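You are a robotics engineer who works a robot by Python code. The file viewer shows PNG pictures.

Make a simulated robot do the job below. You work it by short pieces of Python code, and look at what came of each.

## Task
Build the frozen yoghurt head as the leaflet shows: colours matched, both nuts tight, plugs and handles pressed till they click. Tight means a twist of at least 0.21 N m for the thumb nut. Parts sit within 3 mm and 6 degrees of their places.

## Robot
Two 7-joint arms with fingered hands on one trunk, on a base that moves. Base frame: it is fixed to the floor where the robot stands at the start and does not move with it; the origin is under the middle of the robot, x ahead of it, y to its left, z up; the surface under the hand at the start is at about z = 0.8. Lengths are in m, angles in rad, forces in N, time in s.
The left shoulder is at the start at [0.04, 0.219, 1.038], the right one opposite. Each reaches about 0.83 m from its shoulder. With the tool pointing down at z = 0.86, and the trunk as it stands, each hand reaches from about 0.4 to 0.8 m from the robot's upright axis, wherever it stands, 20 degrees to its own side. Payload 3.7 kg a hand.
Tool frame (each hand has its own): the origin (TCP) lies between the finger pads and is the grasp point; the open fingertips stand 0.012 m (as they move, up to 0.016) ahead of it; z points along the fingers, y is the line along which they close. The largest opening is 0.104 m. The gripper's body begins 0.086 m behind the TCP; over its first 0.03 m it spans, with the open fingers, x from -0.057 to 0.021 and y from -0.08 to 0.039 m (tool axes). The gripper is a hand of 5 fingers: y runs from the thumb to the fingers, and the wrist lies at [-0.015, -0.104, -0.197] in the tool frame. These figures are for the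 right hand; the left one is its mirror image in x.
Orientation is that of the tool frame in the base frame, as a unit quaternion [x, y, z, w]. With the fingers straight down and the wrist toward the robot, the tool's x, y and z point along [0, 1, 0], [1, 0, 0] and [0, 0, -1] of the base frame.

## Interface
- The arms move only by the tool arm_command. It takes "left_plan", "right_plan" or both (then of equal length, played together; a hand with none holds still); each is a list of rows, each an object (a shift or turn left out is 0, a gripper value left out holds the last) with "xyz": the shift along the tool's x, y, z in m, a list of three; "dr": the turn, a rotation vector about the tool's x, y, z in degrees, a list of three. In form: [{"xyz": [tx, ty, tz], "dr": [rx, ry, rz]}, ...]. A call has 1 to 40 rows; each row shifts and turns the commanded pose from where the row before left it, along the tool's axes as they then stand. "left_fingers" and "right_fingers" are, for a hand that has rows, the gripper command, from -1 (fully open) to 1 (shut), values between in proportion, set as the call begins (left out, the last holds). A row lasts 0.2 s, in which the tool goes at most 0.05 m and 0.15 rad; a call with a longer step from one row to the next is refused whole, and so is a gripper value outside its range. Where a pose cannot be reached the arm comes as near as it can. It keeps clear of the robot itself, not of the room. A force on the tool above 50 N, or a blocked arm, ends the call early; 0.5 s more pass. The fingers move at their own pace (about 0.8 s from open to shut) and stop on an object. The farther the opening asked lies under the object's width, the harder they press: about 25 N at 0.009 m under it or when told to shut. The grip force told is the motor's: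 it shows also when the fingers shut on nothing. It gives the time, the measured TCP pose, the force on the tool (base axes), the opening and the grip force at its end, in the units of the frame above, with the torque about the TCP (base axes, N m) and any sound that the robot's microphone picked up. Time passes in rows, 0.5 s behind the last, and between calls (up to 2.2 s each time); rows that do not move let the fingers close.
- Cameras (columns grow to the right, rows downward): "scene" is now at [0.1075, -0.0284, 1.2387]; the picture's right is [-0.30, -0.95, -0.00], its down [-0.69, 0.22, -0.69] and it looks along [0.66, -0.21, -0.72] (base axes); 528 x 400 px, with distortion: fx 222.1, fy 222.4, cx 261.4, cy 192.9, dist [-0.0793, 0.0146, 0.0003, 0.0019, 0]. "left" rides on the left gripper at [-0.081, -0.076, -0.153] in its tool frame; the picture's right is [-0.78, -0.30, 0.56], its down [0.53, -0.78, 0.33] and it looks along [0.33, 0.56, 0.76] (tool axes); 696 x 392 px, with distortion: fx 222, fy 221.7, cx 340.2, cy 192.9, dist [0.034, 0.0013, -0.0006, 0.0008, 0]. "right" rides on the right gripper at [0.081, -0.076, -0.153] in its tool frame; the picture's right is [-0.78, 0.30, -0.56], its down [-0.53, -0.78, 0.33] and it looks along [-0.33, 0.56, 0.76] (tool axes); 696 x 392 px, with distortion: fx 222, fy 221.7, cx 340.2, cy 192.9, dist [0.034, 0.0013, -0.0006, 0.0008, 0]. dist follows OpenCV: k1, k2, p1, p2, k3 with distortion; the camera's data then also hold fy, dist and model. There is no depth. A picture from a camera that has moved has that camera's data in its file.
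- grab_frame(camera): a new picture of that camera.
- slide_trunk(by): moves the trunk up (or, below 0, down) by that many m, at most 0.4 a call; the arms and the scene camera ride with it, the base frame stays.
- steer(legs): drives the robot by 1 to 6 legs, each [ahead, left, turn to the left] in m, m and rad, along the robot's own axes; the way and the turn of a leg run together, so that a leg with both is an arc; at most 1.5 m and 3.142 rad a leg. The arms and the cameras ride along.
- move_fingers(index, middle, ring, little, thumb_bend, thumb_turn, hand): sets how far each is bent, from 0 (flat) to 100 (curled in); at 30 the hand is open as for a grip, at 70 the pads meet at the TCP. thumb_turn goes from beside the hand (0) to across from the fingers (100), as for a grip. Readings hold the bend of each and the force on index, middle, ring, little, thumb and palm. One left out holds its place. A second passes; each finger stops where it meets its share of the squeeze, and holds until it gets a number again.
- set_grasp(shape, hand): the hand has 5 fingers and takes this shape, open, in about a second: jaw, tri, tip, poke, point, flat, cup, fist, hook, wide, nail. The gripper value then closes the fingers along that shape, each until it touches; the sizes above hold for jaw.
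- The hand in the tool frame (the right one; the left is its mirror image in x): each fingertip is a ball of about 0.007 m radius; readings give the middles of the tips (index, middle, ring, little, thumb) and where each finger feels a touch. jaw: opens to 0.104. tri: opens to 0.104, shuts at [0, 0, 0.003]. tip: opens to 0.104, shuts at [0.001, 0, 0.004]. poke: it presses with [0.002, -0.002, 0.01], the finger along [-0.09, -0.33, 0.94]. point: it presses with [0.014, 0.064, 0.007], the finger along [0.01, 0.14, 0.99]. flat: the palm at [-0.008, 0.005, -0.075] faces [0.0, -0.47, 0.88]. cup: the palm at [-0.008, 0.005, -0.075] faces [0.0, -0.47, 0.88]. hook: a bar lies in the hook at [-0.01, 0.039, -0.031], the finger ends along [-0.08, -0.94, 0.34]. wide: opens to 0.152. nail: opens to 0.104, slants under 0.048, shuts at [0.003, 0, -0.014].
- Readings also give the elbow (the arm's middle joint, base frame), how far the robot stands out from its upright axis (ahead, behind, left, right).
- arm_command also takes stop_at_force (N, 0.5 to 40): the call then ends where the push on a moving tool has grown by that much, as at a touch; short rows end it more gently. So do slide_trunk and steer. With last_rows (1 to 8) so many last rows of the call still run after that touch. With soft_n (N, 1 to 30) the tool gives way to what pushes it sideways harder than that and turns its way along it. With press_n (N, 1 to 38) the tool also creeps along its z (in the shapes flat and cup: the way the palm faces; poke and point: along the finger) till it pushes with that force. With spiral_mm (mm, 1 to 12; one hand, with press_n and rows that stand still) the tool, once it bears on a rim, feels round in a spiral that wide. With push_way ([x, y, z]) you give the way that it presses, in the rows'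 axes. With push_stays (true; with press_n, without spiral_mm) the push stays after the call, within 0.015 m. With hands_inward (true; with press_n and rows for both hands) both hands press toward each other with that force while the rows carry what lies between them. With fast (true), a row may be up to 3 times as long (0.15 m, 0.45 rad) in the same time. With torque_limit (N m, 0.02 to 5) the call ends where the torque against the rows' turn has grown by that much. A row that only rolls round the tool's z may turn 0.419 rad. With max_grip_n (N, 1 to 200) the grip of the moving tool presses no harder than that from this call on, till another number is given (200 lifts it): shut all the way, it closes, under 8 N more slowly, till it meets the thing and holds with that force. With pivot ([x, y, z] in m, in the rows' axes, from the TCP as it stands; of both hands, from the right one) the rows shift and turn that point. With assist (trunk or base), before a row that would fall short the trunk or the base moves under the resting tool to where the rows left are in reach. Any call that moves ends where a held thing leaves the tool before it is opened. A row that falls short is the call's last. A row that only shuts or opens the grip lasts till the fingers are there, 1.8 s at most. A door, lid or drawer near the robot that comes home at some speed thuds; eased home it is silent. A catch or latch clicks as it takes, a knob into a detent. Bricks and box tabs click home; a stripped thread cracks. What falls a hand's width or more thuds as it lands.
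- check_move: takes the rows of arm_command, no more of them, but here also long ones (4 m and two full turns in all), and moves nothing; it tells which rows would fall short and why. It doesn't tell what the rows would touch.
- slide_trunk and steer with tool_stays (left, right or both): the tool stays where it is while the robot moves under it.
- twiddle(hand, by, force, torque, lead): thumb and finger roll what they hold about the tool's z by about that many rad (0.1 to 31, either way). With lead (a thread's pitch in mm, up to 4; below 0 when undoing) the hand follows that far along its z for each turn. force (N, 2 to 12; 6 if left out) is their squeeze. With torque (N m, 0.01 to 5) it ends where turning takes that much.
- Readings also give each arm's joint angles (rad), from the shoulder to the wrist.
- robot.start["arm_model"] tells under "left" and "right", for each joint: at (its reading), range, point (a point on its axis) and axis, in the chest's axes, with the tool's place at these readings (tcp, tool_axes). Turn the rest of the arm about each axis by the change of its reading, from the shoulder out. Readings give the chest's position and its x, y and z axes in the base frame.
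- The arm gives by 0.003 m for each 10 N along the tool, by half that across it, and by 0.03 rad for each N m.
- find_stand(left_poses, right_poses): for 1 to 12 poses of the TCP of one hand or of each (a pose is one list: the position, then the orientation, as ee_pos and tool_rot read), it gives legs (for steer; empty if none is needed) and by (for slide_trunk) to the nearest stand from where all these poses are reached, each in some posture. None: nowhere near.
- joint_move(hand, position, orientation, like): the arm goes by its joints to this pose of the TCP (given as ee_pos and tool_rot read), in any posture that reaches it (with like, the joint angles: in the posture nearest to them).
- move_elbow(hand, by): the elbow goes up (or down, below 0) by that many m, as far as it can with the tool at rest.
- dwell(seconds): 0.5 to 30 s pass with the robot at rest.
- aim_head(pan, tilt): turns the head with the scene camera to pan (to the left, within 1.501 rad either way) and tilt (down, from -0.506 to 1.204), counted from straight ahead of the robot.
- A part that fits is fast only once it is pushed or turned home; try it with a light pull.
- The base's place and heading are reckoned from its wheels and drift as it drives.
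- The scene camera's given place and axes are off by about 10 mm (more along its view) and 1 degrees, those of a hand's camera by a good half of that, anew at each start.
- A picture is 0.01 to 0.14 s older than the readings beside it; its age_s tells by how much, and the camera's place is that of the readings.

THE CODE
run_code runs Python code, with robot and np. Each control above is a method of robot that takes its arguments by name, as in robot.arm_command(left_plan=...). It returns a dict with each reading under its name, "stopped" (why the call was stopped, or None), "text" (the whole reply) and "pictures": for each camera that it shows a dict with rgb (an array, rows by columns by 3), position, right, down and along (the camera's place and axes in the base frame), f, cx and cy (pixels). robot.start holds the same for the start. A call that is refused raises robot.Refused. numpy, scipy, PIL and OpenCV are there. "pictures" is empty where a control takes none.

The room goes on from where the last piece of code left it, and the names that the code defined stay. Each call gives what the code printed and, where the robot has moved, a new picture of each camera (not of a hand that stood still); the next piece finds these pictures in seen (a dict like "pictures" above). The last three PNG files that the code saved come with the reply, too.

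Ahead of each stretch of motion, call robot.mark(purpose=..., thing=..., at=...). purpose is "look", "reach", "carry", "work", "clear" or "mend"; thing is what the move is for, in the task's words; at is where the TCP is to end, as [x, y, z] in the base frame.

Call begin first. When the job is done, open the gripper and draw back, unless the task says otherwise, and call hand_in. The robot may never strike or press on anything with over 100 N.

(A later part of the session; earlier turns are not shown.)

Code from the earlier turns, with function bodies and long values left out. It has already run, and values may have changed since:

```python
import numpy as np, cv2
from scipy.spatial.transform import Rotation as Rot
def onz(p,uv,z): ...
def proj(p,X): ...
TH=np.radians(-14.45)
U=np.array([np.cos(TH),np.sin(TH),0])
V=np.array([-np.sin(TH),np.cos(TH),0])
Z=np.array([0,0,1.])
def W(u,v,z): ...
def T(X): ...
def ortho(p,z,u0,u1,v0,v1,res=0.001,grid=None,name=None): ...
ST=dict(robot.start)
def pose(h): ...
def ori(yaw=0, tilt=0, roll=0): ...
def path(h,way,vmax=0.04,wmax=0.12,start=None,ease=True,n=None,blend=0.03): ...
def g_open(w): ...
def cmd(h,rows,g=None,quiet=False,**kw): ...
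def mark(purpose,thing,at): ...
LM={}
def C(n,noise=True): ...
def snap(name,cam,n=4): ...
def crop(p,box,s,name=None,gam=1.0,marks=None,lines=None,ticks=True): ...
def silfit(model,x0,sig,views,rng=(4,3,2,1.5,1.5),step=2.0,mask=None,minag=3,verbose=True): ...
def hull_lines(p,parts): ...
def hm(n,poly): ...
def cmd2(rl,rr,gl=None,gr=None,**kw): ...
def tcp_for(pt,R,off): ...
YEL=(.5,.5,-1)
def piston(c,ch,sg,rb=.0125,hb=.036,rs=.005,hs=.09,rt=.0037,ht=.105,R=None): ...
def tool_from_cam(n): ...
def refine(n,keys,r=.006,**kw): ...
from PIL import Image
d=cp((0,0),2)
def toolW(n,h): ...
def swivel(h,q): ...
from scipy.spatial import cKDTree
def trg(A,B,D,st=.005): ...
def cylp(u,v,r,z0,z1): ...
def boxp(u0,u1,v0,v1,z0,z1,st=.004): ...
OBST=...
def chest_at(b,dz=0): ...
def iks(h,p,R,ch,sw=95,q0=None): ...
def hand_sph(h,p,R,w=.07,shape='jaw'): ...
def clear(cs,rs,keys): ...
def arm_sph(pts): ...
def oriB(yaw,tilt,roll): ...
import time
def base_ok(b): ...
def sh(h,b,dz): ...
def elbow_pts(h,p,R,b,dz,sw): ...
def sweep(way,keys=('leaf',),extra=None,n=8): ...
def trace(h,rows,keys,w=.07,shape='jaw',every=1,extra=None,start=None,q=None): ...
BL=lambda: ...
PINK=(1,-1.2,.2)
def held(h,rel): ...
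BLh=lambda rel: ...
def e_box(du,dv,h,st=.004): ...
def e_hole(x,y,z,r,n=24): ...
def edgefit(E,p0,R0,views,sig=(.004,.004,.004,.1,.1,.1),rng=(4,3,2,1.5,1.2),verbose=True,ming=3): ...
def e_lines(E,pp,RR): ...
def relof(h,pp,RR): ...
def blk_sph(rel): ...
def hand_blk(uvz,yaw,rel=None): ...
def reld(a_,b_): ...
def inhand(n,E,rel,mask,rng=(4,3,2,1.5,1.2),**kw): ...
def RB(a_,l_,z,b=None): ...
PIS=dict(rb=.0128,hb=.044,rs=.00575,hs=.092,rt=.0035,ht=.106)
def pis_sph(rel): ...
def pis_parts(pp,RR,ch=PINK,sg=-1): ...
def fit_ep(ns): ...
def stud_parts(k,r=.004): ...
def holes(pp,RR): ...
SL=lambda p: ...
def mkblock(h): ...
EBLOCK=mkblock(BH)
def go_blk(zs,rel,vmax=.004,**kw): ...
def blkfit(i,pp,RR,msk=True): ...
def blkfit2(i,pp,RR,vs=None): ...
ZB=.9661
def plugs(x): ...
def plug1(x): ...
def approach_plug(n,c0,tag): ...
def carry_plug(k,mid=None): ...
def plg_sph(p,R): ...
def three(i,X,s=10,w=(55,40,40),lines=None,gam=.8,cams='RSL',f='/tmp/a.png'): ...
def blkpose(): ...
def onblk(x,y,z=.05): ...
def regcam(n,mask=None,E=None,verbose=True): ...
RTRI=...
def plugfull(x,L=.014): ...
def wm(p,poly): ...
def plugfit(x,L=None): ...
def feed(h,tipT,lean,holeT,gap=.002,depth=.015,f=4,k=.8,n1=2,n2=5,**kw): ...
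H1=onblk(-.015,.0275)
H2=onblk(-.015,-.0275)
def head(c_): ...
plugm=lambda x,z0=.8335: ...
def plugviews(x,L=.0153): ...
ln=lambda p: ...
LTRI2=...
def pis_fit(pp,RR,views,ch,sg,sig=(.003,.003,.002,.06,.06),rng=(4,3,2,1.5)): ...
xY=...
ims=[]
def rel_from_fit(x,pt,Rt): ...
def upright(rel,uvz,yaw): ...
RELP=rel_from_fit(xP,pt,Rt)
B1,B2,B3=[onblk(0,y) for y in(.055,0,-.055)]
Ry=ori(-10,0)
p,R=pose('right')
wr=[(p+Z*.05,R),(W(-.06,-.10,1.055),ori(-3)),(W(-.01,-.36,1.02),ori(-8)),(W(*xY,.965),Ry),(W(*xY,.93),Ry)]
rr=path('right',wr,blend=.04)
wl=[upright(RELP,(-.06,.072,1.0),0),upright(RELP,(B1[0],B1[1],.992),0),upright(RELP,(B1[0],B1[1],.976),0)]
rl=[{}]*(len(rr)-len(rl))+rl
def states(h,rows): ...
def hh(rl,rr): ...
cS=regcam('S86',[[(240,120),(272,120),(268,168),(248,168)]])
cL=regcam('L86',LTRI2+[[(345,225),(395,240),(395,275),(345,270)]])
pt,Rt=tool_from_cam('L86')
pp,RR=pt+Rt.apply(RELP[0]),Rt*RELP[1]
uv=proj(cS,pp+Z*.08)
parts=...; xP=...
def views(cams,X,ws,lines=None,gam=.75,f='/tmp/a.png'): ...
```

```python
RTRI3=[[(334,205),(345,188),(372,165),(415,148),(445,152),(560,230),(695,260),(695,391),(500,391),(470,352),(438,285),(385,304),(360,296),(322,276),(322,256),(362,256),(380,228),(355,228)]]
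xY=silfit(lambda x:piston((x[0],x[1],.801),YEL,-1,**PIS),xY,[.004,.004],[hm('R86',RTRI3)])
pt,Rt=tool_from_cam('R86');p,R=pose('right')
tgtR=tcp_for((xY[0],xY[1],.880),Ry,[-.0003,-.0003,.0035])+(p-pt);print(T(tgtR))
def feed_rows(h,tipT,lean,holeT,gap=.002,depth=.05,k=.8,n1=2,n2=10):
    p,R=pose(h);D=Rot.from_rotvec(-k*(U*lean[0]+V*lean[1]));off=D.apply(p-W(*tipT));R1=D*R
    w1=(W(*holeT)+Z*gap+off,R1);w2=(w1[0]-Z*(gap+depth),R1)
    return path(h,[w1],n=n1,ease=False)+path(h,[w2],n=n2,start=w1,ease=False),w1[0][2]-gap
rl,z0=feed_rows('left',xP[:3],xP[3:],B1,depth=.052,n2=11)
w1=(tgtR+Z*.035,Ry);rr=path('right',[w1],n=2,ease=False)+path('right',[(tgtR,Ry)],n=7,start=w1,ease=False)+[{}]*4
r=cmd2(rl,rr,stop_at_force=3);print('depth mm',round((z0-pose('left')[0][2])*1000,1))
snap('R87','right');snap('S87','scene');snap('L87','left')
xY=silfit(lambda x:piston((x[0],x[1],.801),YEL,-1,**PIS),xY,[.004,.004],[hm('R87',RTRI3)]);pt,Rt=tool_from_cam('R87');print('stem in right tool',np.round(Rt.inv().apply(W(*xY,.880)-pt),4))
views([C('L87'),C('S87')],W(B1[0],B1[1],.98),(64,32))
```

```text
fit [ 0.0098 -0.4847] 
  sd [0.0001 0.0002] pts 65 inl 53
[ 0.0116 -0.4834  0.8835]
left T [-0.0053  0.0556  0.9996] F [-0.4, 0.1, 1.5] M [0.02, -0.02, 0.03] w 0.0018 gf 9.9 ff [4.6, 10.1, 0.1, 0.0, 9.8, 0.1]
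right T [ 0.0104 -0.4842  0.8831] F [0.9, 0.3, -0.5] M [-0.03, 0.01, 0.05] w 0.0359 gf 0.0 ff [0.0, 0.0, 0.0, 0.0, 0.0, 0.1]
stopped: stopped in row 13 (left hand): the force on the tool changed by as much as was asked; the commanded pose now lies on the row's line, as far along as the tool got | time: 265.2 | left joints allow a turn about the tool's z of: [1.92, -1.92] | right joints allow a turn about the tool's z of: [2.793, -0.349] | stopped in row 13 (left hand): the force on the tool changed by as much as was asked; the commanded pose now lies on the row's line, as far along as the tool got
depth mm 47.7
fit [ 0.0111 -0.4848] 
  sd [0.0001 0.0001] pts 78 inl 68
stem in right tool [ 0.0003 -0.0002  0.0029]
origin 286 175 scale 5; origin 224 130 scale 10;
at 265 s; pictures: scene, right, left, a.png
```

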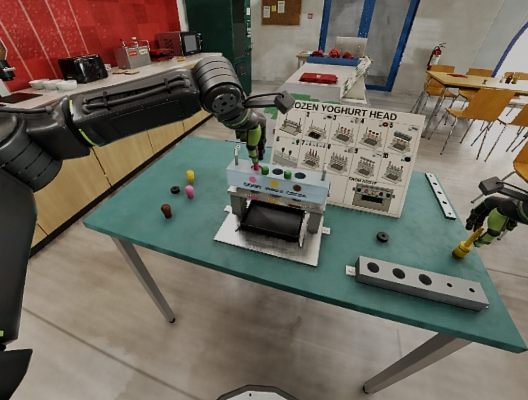

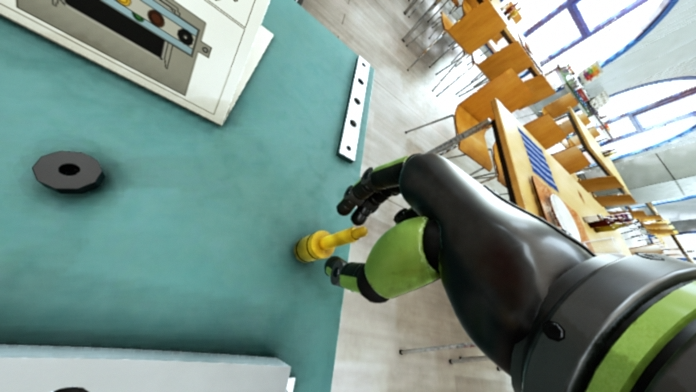

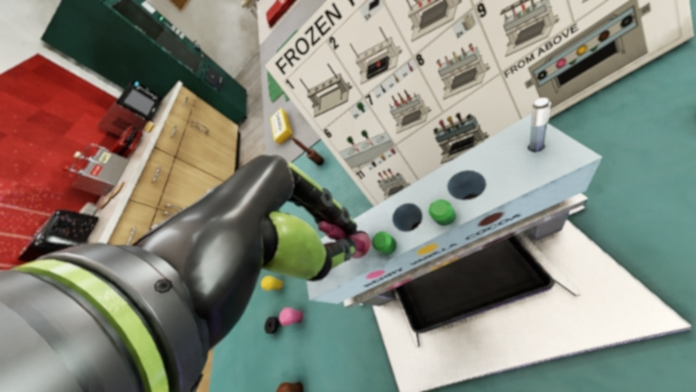

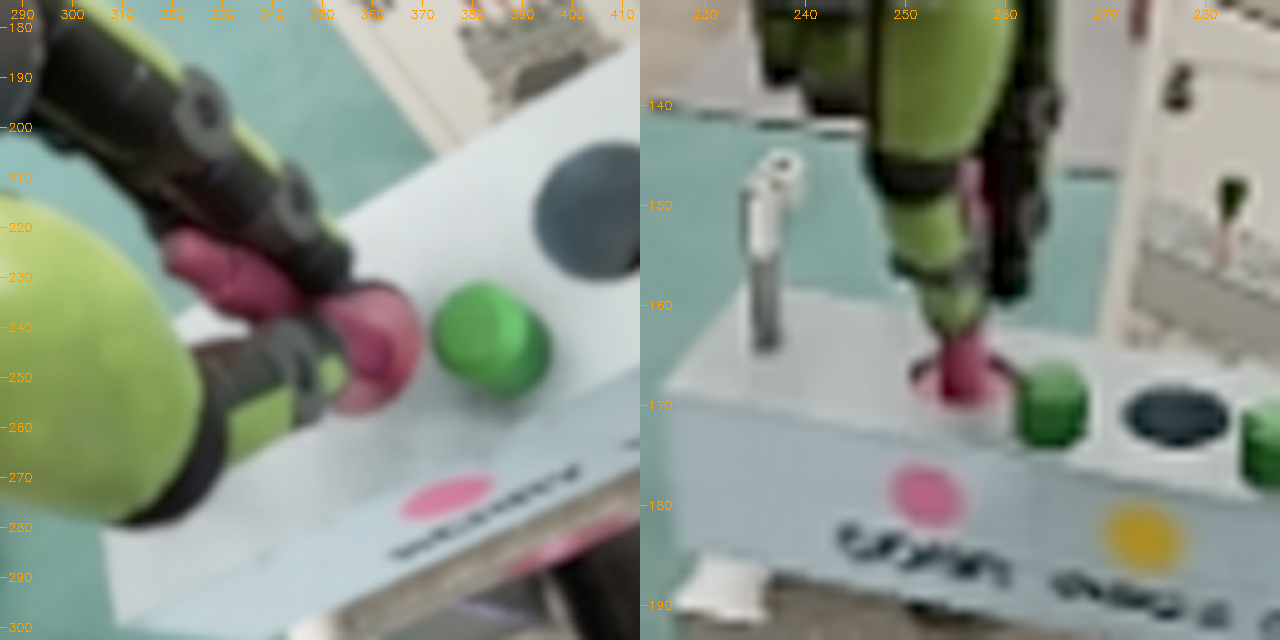

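```python
mark('reach','yellow piston',pose('right')[0])
r=cmd2([{}],[{}],g_open(.034),1.0,max_grip_n=10);print(ST['right_fingertips'],r.get('right_touch'))
snap('R88','right');snap('L88','left')
pt,Rt=tool_from_cam('R88');RELY=(Rt.inv().apply(W(*xY,.801)-pt),Rt.inv()*Rot.from_euler('z',TH));print(RELY[0])
RTRI2=[[(339,228),(338,205),(372,165),(415,148),(445,152),(560,230),(695,260),(695,391),(500,391),(470,352),(438,285),(385,294),(360,286),(329,262),(329,246),(345,238),(350,228)]]
views([C('R88'),C('L88')],W(*xY,.86),(45,45),lambda p:hull_lines(p,piston((*xY,.801),YEL,-1,**PIS)))
p,R=pose('right');pl,Rl=pose('left')
wr=[(p+Z*.06,R),upright(RELY,(-.03,-.33,.975),-6),upright(RELY,(-.065,-.11,1.01),-2),upright(RELY,(-.012,B2[1]-.004,1.0),0),upright(RELY,(B2[0],B2[1],.992),0),upright(RELY,(B2[0],B2[1],.976),0)]
rr=path('right',wr,blend=.03);wl=[(pl+Z*.055,Rl),(W(-.21,.16,1.05),ori(-5,12))];rl=path('left',wl,blend=.03);rl=rl+[{}]*(len(rr)-len(rl))
OBST['plugs']=cKDTree(np.r_[cylp(*H1[:2],.009,.966,.981),cylp(*H2[:2],.009,.966,.981)])
def stemp(B): return np.r_[cylp(B[0],B[1],.006,.962,1.01),cylp(B[0],B[1],.0036,1.01,1.024)]
OBST['stems']=cKDTree(stemp(B1))
hh(rl,rr);trace('right',rr,['studs','plugs','stems'],w=.012,shape='tri',every=2,extra=pis_sph(RELY));trace('left',rl[:5],['studs','stems'],w=.034,shape='tri')
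```

```text
left T [-0.0051  0.0555  0.9995] F [0.6, -0.7, 0.0] M [0.02, 0.04, 0.01] w 0.0358 gf 0.0 ff [0.0, 0.0, 0.0, 0.1, 0.0, 0.0]
right T [ 0.0102 -0.4842  0.8832] F [-0.3, 0.7, -0.8] M [0.01, -0.05, -0.01] w 0.0038 gf 8.5 ff [4.1, 4.7, 0.1, 0.0, 5.7, 0.1]
stopped: None | time: 267.3 | left joints allow a turn about the tool's z of: [1.92, -1.92] | right joints allow a turn about the tool's z of: [2.793, -0.349]
[[0.0096, 0.0036, 0.0036], [-0.0087, 0.0089, 0.0045], [-0.0246, -0.007, -0.0604], [-0.0358, -0.0075, -0.0651], [0.0, -0.0108, 0.0012]] [[0.0043, 0.0022, 0.0043], [-0.0044, 0.0062, 0.0049], None, None, [-0.0014, -0.005, 0.0035]]
[ 0.0003 -0.0001  0.082 ]
origin 286 195 scale 7; origin 606 0 scale 7; 
hand to hand [0.33 0.32 0.31 0.3  0.29 0.29 0.29 0.29 0.27 0.24 0.21 0.19 0.17 0.14 0.13 0.11 0.1 ]
0 [ 0.01  -0.484  0.903] [ 2.74  1.55 -2.57  1.87 -1.94  1.26 -2.36] e 0.000 {'studs': (0.259, 10), 'plugs': (0.336, 10), 'stems': (0.417, 10)}
2 [ 0.002 -0.454  0.966] [ 2.76  1.43 -2.46  1.89 -1.82  1.36 -2.32] e 0.000 {'studs': (0.251, 10), 'plugs': (0.329, 10), 'stems': (0.4, 10)}
4 [-0.014 -0.392  1.011] [ 2.51  1.31 -2.07  1.94 -1.75  1.5  -2.19] e 0.000 {'studs': (0.231, 10), 'plugs': (0.303, 10), 'stems': (0.36, 10)}
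6 [-0.03  -0.329  1.054] [ 2.33  1.15 -1.76  1.94 -1.69  1.65 -2.07] e 0.000 {'studs': (0.205, 37), 'plugs': (0.28, 35), 'stems': (0.331, 10)}
8 [-0.042 -0.253  1.069] [ 2.13  0.95 -1.48  1.92 -1.7   1.79 -1.92] e 0.000 {'studs': (0.134, 35), 'plugs': (0.206, 35), 'stems': (0.289, 10)}
10 [-0.054 -0.177  1.081] [ 2.02  0.71 -1.32  1.85 -1.75  1.91 -1.8 ] e 0.000 {'studs': (0.068, 35), 'plugs': (0.134, 35), 'stems': (0.218, 35)}
12 [-0.058 -0.101  1.09 ] [ 1.97  0.47 -1.24  1.7  -1.82  1.97 -1.75] e 0.000 {'studs': (0.037, 35), 'plugs': (0.068, 35), 'stems': (0.147, 35)}
14 [-0.026 -0.03   1.085] [ 1.93  0.26 -1.26  1.43 -1.95  1.9  -1.85] e 0.000 {'studs': (0.062, 35), 'plugs': (0.013, 35), 'stems': (0.069, 35)}
16 [-0.004  0.001  1.058] [ 1.88  0.17 -1.29  1.31 -2.01  1.82 -1.88] e 0.000 {'studs': (0.09, 35), 'plugs': (0.008, 35), 'stems': (0.035, 35)}
0 [-0.005  0.056  1.017] [ 1.93  0.44 -1.55  1.56  1.33 -1.26  0.94] e 0.000 {'studs': (0.032, 21), 'stems': (0.01, 12)}
1 [-0.011  0.058  1.046] [ 1.98  0.44 -1.53  1.53  1.38 -1.29  0.91] e 0.000 {'studs': (0.044, 18), 'stems': (0.016, 15)}
2 [-0.035  0.071  1.054] [ 2.02  0.53 -1.54  1.64  1.4  -1.3   0.93] e 0.000 {'studs': (0.039, 18), 'stems': (0.018, 15)}
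3 [-0.067  0.087  1.053] [ 2.06  0.64 -1.55  1.79  1.41 -1.29  0.96] e 0.000 {'studs': (0.045, 18), 'stems': (0.04, 15)}
4 [-0.099  0.103  1.052] [ 2.11  0.75 -1.58  1.92  1.44 -1.27  0.97] e 0.000 {'studs': (0.068, 18), 'stems': (0.072, 16)}
at 267 s; pictures: scene, right, left, a.png
```

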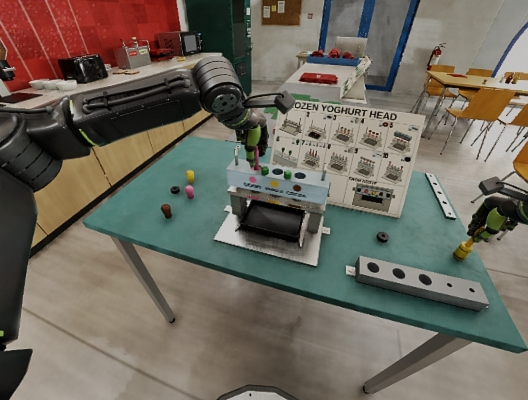

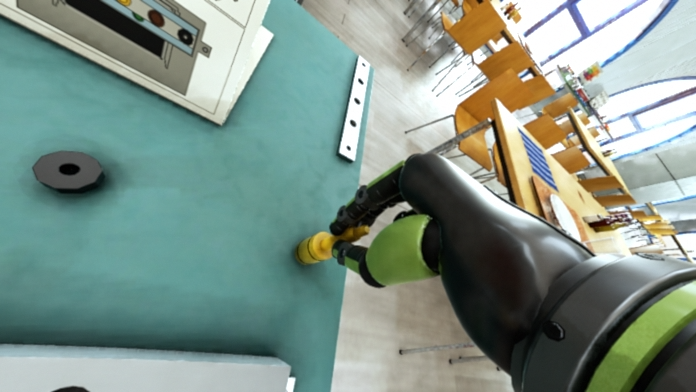

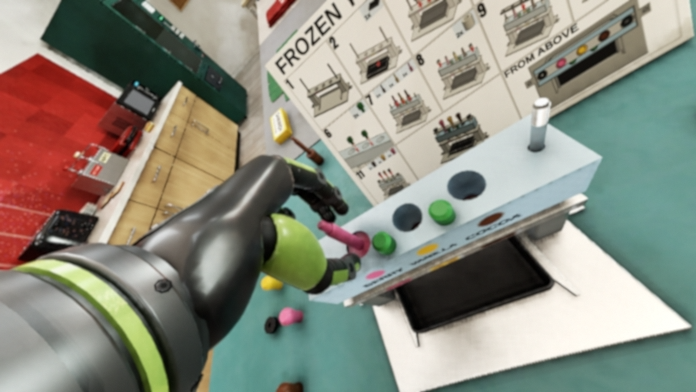

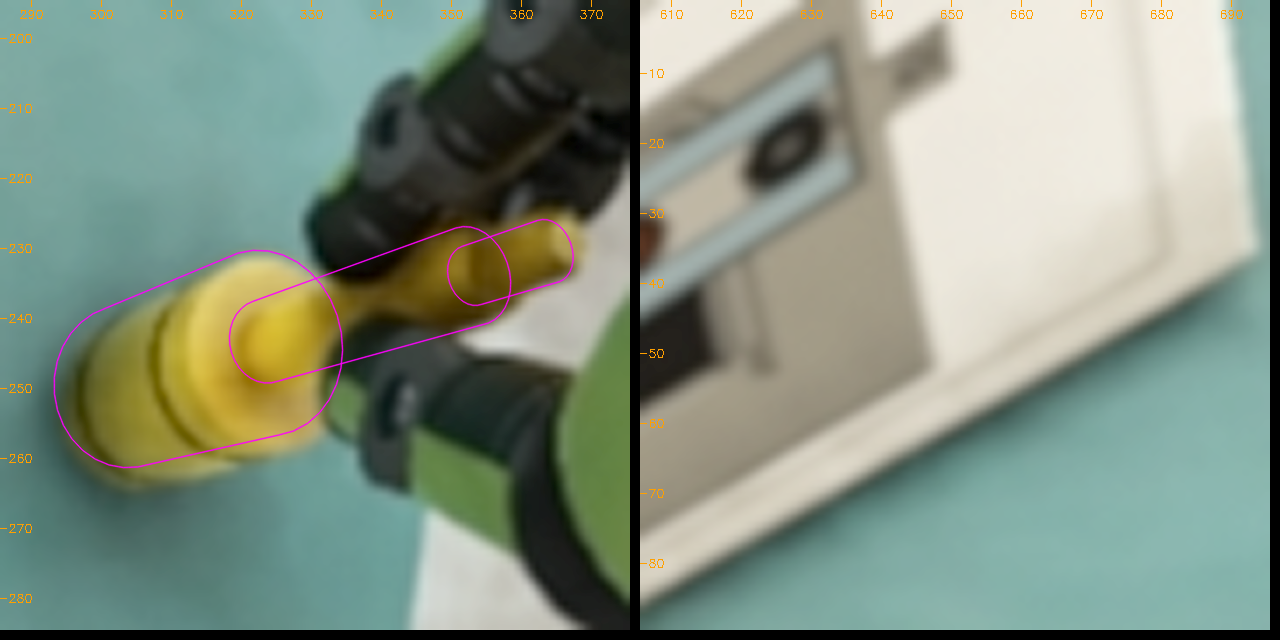

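```python
xy_,parts=pis_fit(W(*xY,.801),Rot.from_euler('z',TH),[hm('R88',RTRI2)],YEL,-1,sig=(.004,.004,.0003,.06,.06));print(np.degrees(xy_[3:]))
RELY=rel_from_fit(xy_,pt,Rt)
wr=[(p+Z*.06,R),upright(RELY,(-.03,-.33,.975),-6),upright(RELY,(-.065,-.11,1.005),-2),upright(RELY,(-.012,B2[1]-.004,1.003),0),upright(RELY,(B2[0],B2[1],.995),0),upright(RELY,(B2[0],B2[1],.978),0)]
rr=path('right',wr,blend=.03);rl=path('left',wl,blend=.03);rl=rl+[{}]*(len(rr)-len(rl))
t_=robot.check_move(left_plan=rl,right_plan=rr)['text'].split('\n')[0];print(t_)
if t_.startswith('every'):
    mark('carry','yellow piston',upright(RELY,(B2[0],B2[1],.9176),0)[0])
    r=cmd2(rl,rr)
    snap('R89','right');snap('S89','scene');snap('L89','left')
    cS=regcam('S89',[[(250,120),(292,120),(288,174),(250,170)]]);cR=regcam('R89',RTRI2+[[(292,228),(340,225),(340,268),(292,268)]]);cL=regcam('L89')
    pt,Rt=tool_from_cam('R89');pp,RR=pt+Rt.apply(RELY[0]),Rt*RELY[1];uv=proj(cS,pp+Z*.08);ul=proj(cL,pp+Z*.08)
    xP,parts=pis_fit(pp,RR,[wm(cR,RTRI2),wm(cS,[[(uv[0]-25,uv[1]-40),(uv[0]+25,uv[1]-40),(uv[0]+25,uv[1]+6),(uv[0]-25,uv[1]+6)]]),wm(cL,[[(ul[0]-40,ul[1]-60),(ul[0]+40,ul[1]-60),(ul[0]+40,ul[1]+8),(ul[0]-40,ul[1]+14)]])],YEL,-1);print(np.degrees(xP[3:]),'foot - bore mm',np.round((xP[:3]-B2)*1000,1))
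    views([cR,cS,cL],W(B2[0],B2[1],.99),(64,32,53),lambda p:hull_lines(p,parts)+e_lines(EBLOCK[12:],*blkpose()))
```

```text
fit [ 0.0086 -0.4864  0.8011  0.0161  0.0313] 
  sd [0.0002 0.0002 0.0003 0.0104 0.0072] pts 70 inl 53
[0.9231 1.793 ]
every row is in reach
left T [-0.2103  0.1614  1.0475] F [-1.0, 0.3, 0.0] M [-0.02, 0.01, 0.0] w 0.0361 gf 0.0 ff [0.0, 0.0, 0.1, 0.1, 0.0, 0.0]
right T [-0.0041  0.003   1.0607] F [-0.6, 0.4, -1.3] M [0.0, 0.02, 0.0] w 0.0017 gf 6.4 ff [3.4, 6.4, 0.1, 0.1, 5.1, 0.0]
stopped: None | time: 272.0 | left joints allow a turn about the tool's z of: [3.665, -2.618] | right joints allow a turn about the tool's z of: [1.047, -1.047]
S89 shift [ 0.5 -0.6  0. ] rot [0.01 0.05 0.01]
R89 shift [ 0.2 -0.9 -0.3] rot [-0.   -0.05  0.17]
L89 shift [ 0.6 -0.7 -0.2] rot [-0.08  0.08  0.06]
fit [-0.003   0.      0.9769 -0.0127  0.0133] 
  sd [0.0002 0.0001 0.0002 0.004  0.0056] pts 177 inl 145
[-0.7279  0.7613] foot - bore mm [ 0.9 -1.8 10.8]
origin 244 186 scale 5; origin 246 130 scale 10; origin 357 33 scale 6;
at 272 s; pictures: scene, right, left, a.png
```

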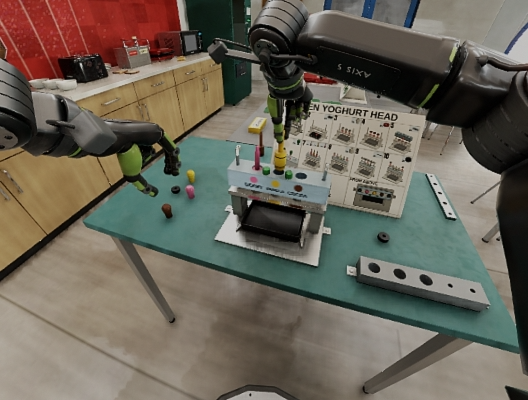

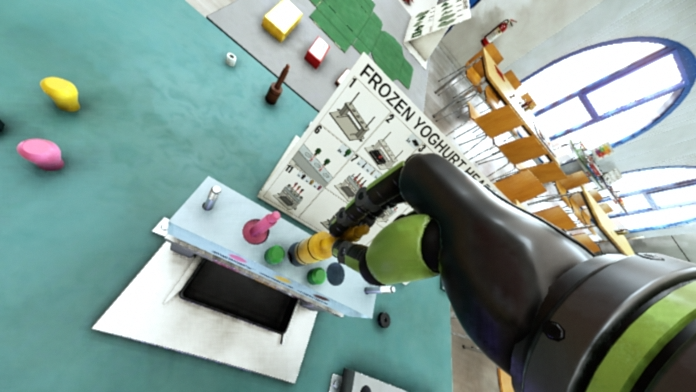

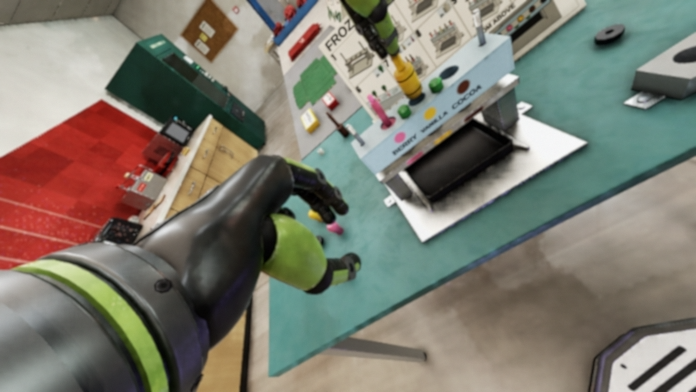

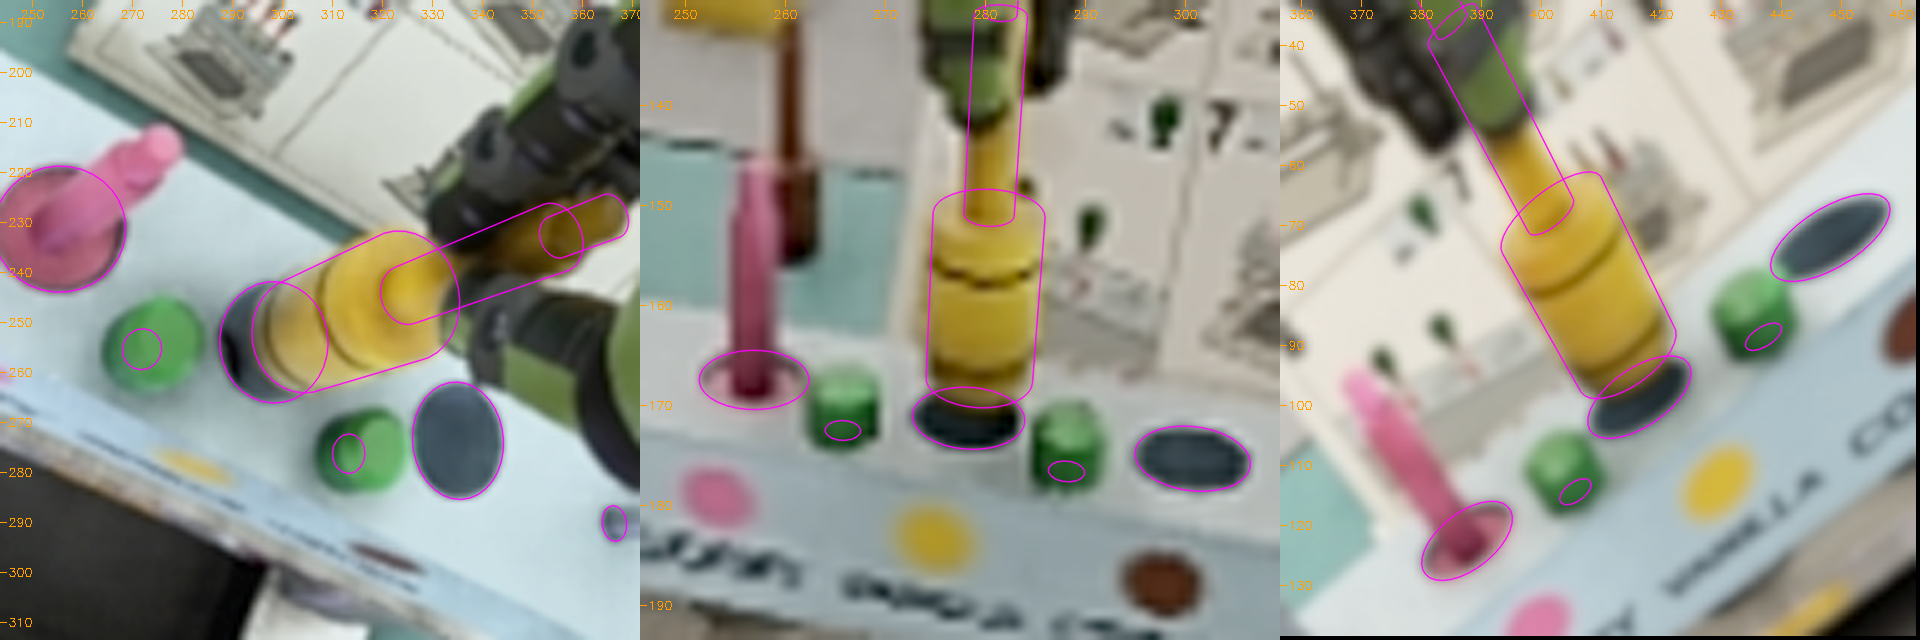

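```python
for nm,vs in(('S',[wm(cS,[])]),('L',[wm(cL,[])])):
    for Hh in(H1,H2):
        z=silfit(lambda x:head((x[0],x[1],x[2])),[Hh[0],Hh[1],ZB+.002],[.00005,.00005,.003],vs,step=1.,verbose=False);print(nm,np.round((z[2]-ZB)*1000,1),end='; ')
rr,z0=feed_rows('right',xP[:3],xP[3:],B2,depth=.052,n2=11)
r=cmd('right',rr,stop_at_force=3);print('depth mm',round((z0-pose('right')[0][2])*1000,1))
snap('R90','right');snap('S90','scene');snap('L90','left')
views([C('R90'),C('S90'),C('L90')],W(B2[0],B2[1],.99),(64,32,53))
```

```text
S 0.3; S 0.5; L 2.2; L 2.1; right T [-0.005   0.0046  1.0004] F [-0.7, -0.1, 2.1] M [-0.02, -0.04, -0.04] w 0.0032 gf 8.6 ff [4.7, 9.4, 0.0, 0.0, 7.2, 0.0]
stopped: stopped in row 13 (right hand): the force on the tool changed by as much as was asked; the commanded pose now lies on the row's line, as far along as the tool got | time: 275.4 | right joints allow a turn about the tool's z of: [1.222, -1.047] | stopped in row 13 (right hand): the force on the tool changed by as much as was asked; the commanded pose now lies on the row's line, as far along as the tool got
depth mm 49.5
origin 278 176 scale 5; origin 247 130 scale 10; origin 357 33 scale 6;
at 275 s; pictures: scene, right, a.png
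```

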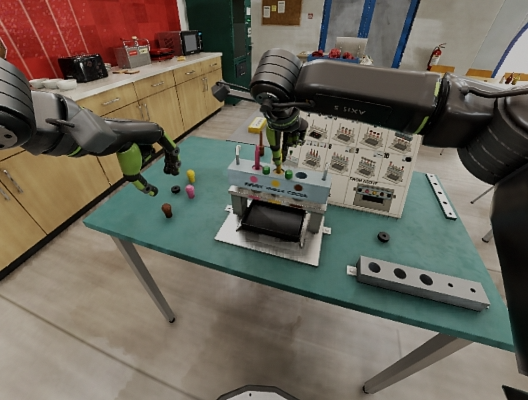

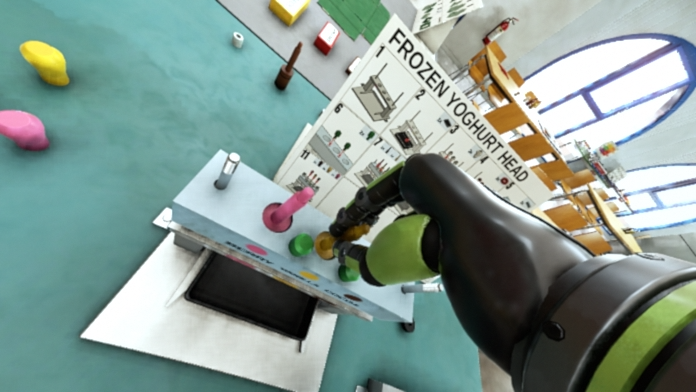

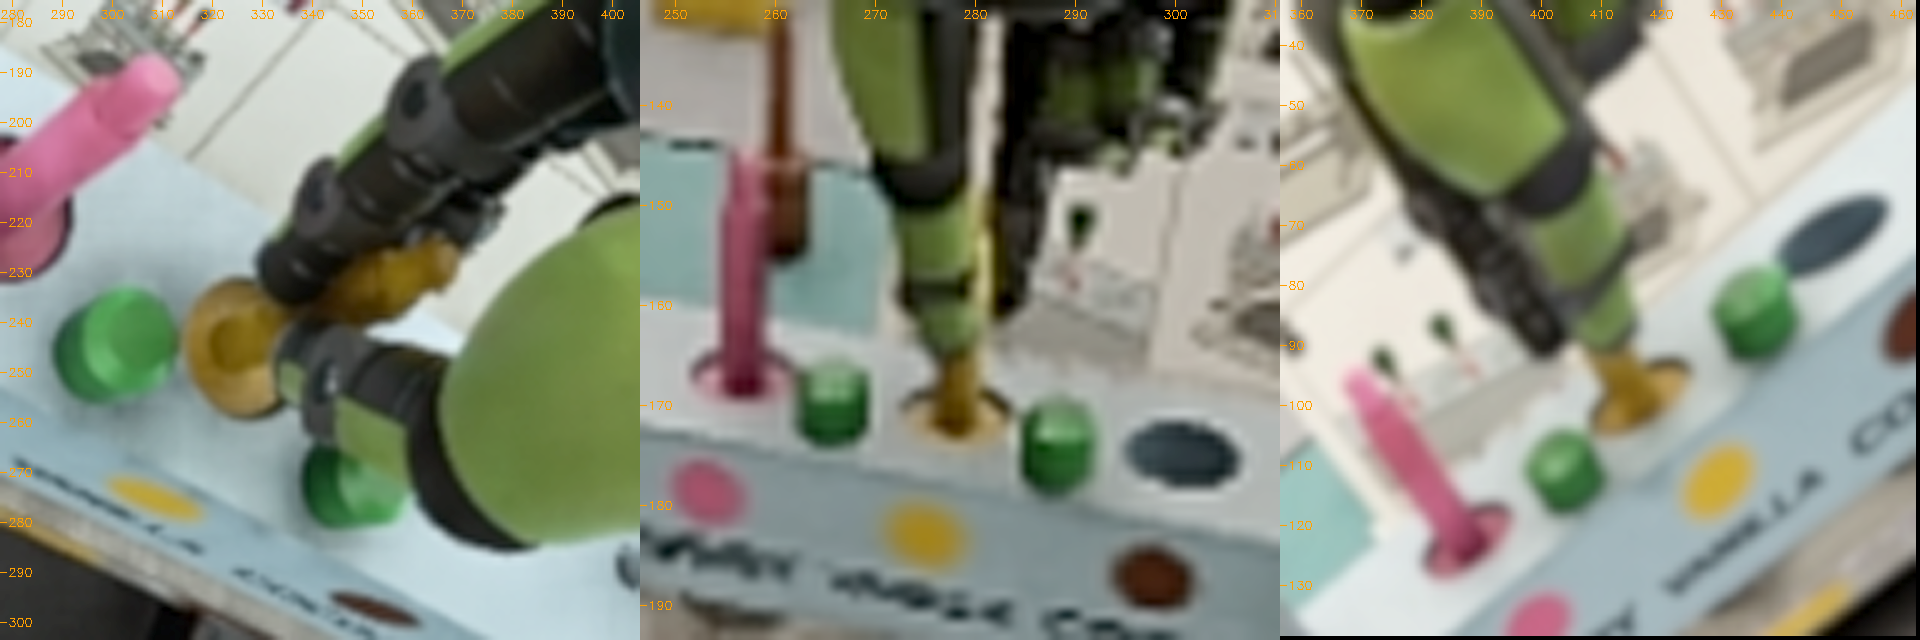

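```python
for nm,n,pts in[('cabinet foot','S63',[(5,560),(135,452),(440,220)]),('cabinet foot','R58',[(665,70),(1000,190),(1350,290)]),('chair feet','S58',[(176,370),(172,385),(205,365)]),('red counter','S58',[(32,428),(160,375)])]:
    print(nm,n,[np.round(T(onz(C(n),d(*q_),0))[:2],2).tolist() for q_ in pts])
print('grey table far corner',T(onz(C('R58'),d(629,130),.8)),'my corner',T(onz(C('R58'),d(662,50),.8)))
Image.fromarray(np.hstack([ortho(C(n),0,-1.6,1.0,-.2,2.0,res=.005,grid=.5) for n in('S58','S51','S59')])).save('/tmp/a.png')
OBST['stems']=cKDTree(np.r_[stemp(B1),stemp(B2),stemp(B3)])
OBST['brown']=cKDTree(np.r_[cylp(.3416,.157,.013,.8,.846),cylp(.3416,.157,.006,.846,.907)])
t0=time.time();res=[]
for yaw in(-40,-50,-60,-70,-80):
  for tilt in(0,10,18):
    for roll in(0,-10,10):
        R=ori(yaw,tilt,roll);p=W(.3523,.046,.8135);cl=clear(*hand_sph('left',p,R,.03,'tri'),['leaf'])['leaf'][0]
        if cl<.012: continue
        for bb in[(-.455,.2,-80),(-.455,.3,-85),(-.46,.4,-90),(-.46,.48,-95)]:
            pl_,dl=elbow_pts('left',p,R,bb,0,95)
            if pl_ is None: continue
            for sw in(70,95,120):
                q,e,pts=iks('left',p,R,chest_at(bb),sw)
                if e<.0005: res.append((round(abs(q[6]),2),yaw,tilt,roll,bb,sw,round(swivel('left',q)[0]),cl,round(dl,3),np.round(q,2)))
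print(time.time()-t0,len(res))
for r_ in sorted(res,key=lambda r:r[0])[:14]: print(r_)
```

```text
cabinet foot S63 [[-0.34, 1.7], [0.16, 1.72], [3.0, 1.75]]
cabinet foot R58 [[0.12, 1.71], [1.62, 1.68], [3.04, 1.73]]
chair feet S58 [[-1.73, -0.1], [-1.62, -0.17], [-1.64, 0.01]]
red counter S58 [[-1.86, -0.68], [-1.76, -0.17]]
grey table far corner [0.4409 0.3579 0.8   ] my corner [0.4266 0.5468 0.8   ]
31.532794952392578 114
(np.float64(0.22), -50, 18, -10, (-0.46, 0.4, -90), 70, 70, 0.021, np.float64(0.56), array([ 2.63,  1.89, -2.35,  0.98,  1.55, -0.69, -0.22]))
(np.float64(0.28), -50, 18, -10, (-0.455, 0.3, -85), 70, 70, 0.021, np.float64(0.534), array([ 2.37,  2.  , -2.1 ,  1.16,  1.6 , -0.74, -0.28]))
(np.float64(0.3), -50, 18, -10, (-0.46, 0.4, -90), 95, 95, 0.021, np.float64(0.56), array([ 2.01,  1.76, -2.14,  0.98,  1.99, -0.48, -0.3 ]))
(np.float64(0.38), -50, 18, -10, (-0.46, 0.48, -95), 70, 102, 0.021, np.float64(0.584), array([ 2.32,  1.63, -2.57,  0.76,  2.2 , -0.46, -0.38]))
(np.float64(0.39), -50, 18, -10, (-0.455, 0.3, -85), 95, 95, 0.021, np.float64(0.534), array([ 1.8 ,  1.89, -1.94,  1.16,  2.05, -0.5 , -0.39]))
(np.float64(0.39), -50, 18, -10, (-0.46, 0.48, -95), 95, 103, 0.021, np.float64(0.584), array([ 2.31,  1.63, -2.57,  0.76,  2.21, -0.45, -0.39]))
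(np.float64(0.39), -60, 18, 0, (-0.46, 0.4, -90), 70, 70, 0.023, np.float64(0.558), array([ 2.64,  1.88, -2.36,  0.99,  1.53, -0.71, -0.39]))
(np.float64(0.45), -50, 18, -10, (-0.455, 0.2, -80), 70, 70, 0.021, np.float64(0.527), array([ 2.26,  2.07, -1.98,  1.21,  1.73, -0.8 , -0.45]))
(np.float64(0.45), -60, 18, 0, (-0.455, 0.3, -85), 70, 70, 0.023, np.float64(0.532), array([ 2.37,  1.99, -2.1 ,  1.18,  1.57, -0.76, -0.45]))
(np.float64(0.46), -60, 18, 0, (-0.46, 0.4, -90), 95, 95, 0.023, np.float64(0.558), array([ 1.98,  1.75, -2.11,  0.99,  1.96, -0.5 , -0.46]))
(np.float64(0.54), -60, 18, 0, (-0.455, 0.3, -85), 95, 95, 0.023, np.float64(0.532), array([ 1.78,  1.88, -1.91,  1.18,  2.01, -0.51, -0.54]))
(np.float64(0.54), -60, 18, 0, (-0.46, 0.48, -95), 70, 102, 0.023, np.float64(0.583), array([ 2.32,  1.62, -2.57,  0.77,  2.17, -0.47, -0.54]))
(np.float64(0.54), -70, 10, 10, (-0.46, 0.4, -90), 70, 70, 0.015, np.float64(0.566), array([ 2.81,  1.81, -2.52,  0.93,  1.45, -0.84, -0.54]))
(np.float64(0.55), -60, 18, 0, (-0.46, 0.48, -95), 95, 102, 0.023, np.float64(0.583), array([ 2.32,  1.62, -2.57,  0.76,  2.17, -0.47, -0.55]))
at 275 s; pictures: a.png
```

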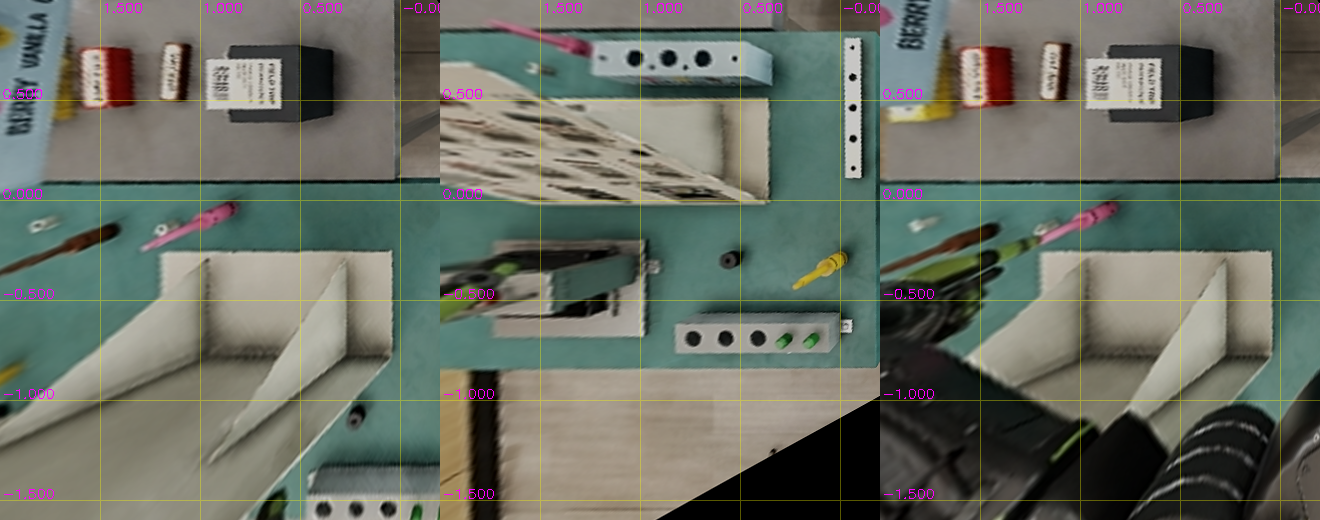

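```python
SP1=np.array([.358,.2656]);SP2=np.array([.3523,.046]);BR=np.array([.3416,.157])
SL_=LM['studLt'][:2];SR_=LM['studRt'][:2]
for tilt in(0,5,10):
  for yaw in(-60,-70,-80,-90):
    for roll in(0,8):
        R=ori(yaw,tilt,roll);p=W(*SP2,.8135);cs,rs=hand_sph('left',p,R,.03,'tri');cl=clear(cs,rs,['leaf'])['leaf'];o=[]
        for bb in[(-.45,.2,-75),(-.45,.25,-85),(-.45,.3,-85),(-.45,.3,-70)]:
            pl_,dl=elbow_pts('left',p,R,bb,0,95);o.append((round(dl,3),clear(*arm_sph(pl_),['leaf'])['leaf'][0] if pl_ else None))
        print(tilt,yaw,roll,cl,np.round(cs[0],3),[(float(a_),b_) for a_,b_ in o])
```

```text
0 -60 0 (-0.004, 10) [0.313 0.144 1.01 ] [(0.548, 0.062), (0.55, 0.062), (0.56, 0.064), (0.579, 0.064)]
0 -60 8 (-0.014, 10) [0.289 0.13  1.011] [(0.527, 0.044), (0.529, 0.045), (0.541, 0.046), (0.562, 0.046)]
0 -70 0 (0.011, 10) [0.331 0.149 1.01 ] [(0.565, 0.071), (0.567, 0.072), (0.576, 0.073), (0.594, None)]
0 -70 8 (-0.002, 10) [0.305 0.139 1.011] [(0.541, 0.056), (0.543, 0.057), (0.553, 0.058), (0.573, 0.058)]
0 -80 0 (0.03, 10) [0.349 0.151 1.01 ] [(0.583, 0.078), (0.584, 0.078), (0.593, None), (0.611, None)]
0 -80 8 (0.02, 10) [0.322 0.146 1.011] [(0.557, 0.066), (0.558, 0.067), (0.568, 0.068), (0.587, None)]
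0 -90 0 (0.032, 15) [0.367 0.15  1.01 ] [(0.601, None), (0.603, None), (0.611, None), (0.628, None)]
0 -90 8 (0.033, 15) [0.34  0.15  1.011] [(0.574, 0.075), (0.575, 0.076), (0.584, 0.077), (0.602, None)]
5 -60 0 (0.0, 10) [0.305 0.158 1.001] [(0.539, 0.074), (0.54, 0.075), (0.549, 0.076), (0.567, 0.077)]
5 -60 8 (-0.014, 10) [0.281 0.144 1.001] [(0.517, 0.058), (0.519, 0.058), (0.53, 0.06), (0.549, 0.06)]
5 -70 0 (0.02, 10) [0.325 0.165 1.001] [(0.558, 0.085), (0.56, 0.086), (0.568, 0.087), (0.584, 0.087)]
5 -70 8 (0.008, 10) [0.299 0.155 1.001] [(0.534, 0.071), (0.535, 0.071), (0.544, 0.073), (0.563, 0.073)]
5 -80 0 (0.037, 15) [0.346 0.168 1.001] [(0.579, 0.093), (0.58, 0.094), (0.588, None), (0.604, None)]
5 -80 8 (0.032, 10) [0.319 0.163 1.001] [(0.552, 0.082), (0.554, 0.082), (0.562, 0.084), (0.579, 0.084)]
5 -90 0 (0.033, 15) [0.367 0.167 1.001] [(0.6, None), (0.601, None), (0.609, None), (0.624, None)]
5 -90 8 (0.033, 15) [0.34  0.167 1.001] [(0.573, 0.091), (0.574, 0.092), (0.582, 0.093), (0.598, None)]
10 -60 0 (0.008, 10) [0.297 0.172 0.989] [(0.531, 0.087), (0.532, 0.087), (0.54, 0.089), (0.556, 0.09)]
10 -60 8 (-0.007, 10) [0.273 0.158 0.99 ] [(0.508, 0.071), (0.51, 0.071), (0.519, 0.073), (0.538, 0.074)]
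10 -70 0 (0.031, 10) [0.32  0.18  0.989] [(0.553, 0.099), (0.554, 0.099), (0.56, 0.101), (0.576, 0.102)]
10 -70 8 (0.018, 10) [0.294 0.17  0.99 ] [(0.528, 0.085), (0.529, 0.085), (0.537, 0.087), (0.554, 0.088)]
10 -80 0 (0.037, 15) [0.343 0.183 0.989] [(0.576, 0.108), (0.577, 0.109), (0.583, 0.11), (0.598, None)]
10 -80 8 (0.036, 13) [0.316 0.178 0.99 ] [(0.549, 0.097), (0.55, 0.097), (0.557, 0.099), (0.573, 0.1)]
10 -90 0 (0.033, 15) [0.367 0.183 0.989] [(0.6, None), (0.601, None), (0.607, None), (0.621, None)]
10 -90 8 (0.034, 15) [0.34  0.183 0.99 ] [(0.572, 0.107), (0.573, 0.107), (0.579, 0.109), (0.594, None)]
at 275 s; pictures: none, as the robot has not moved
```

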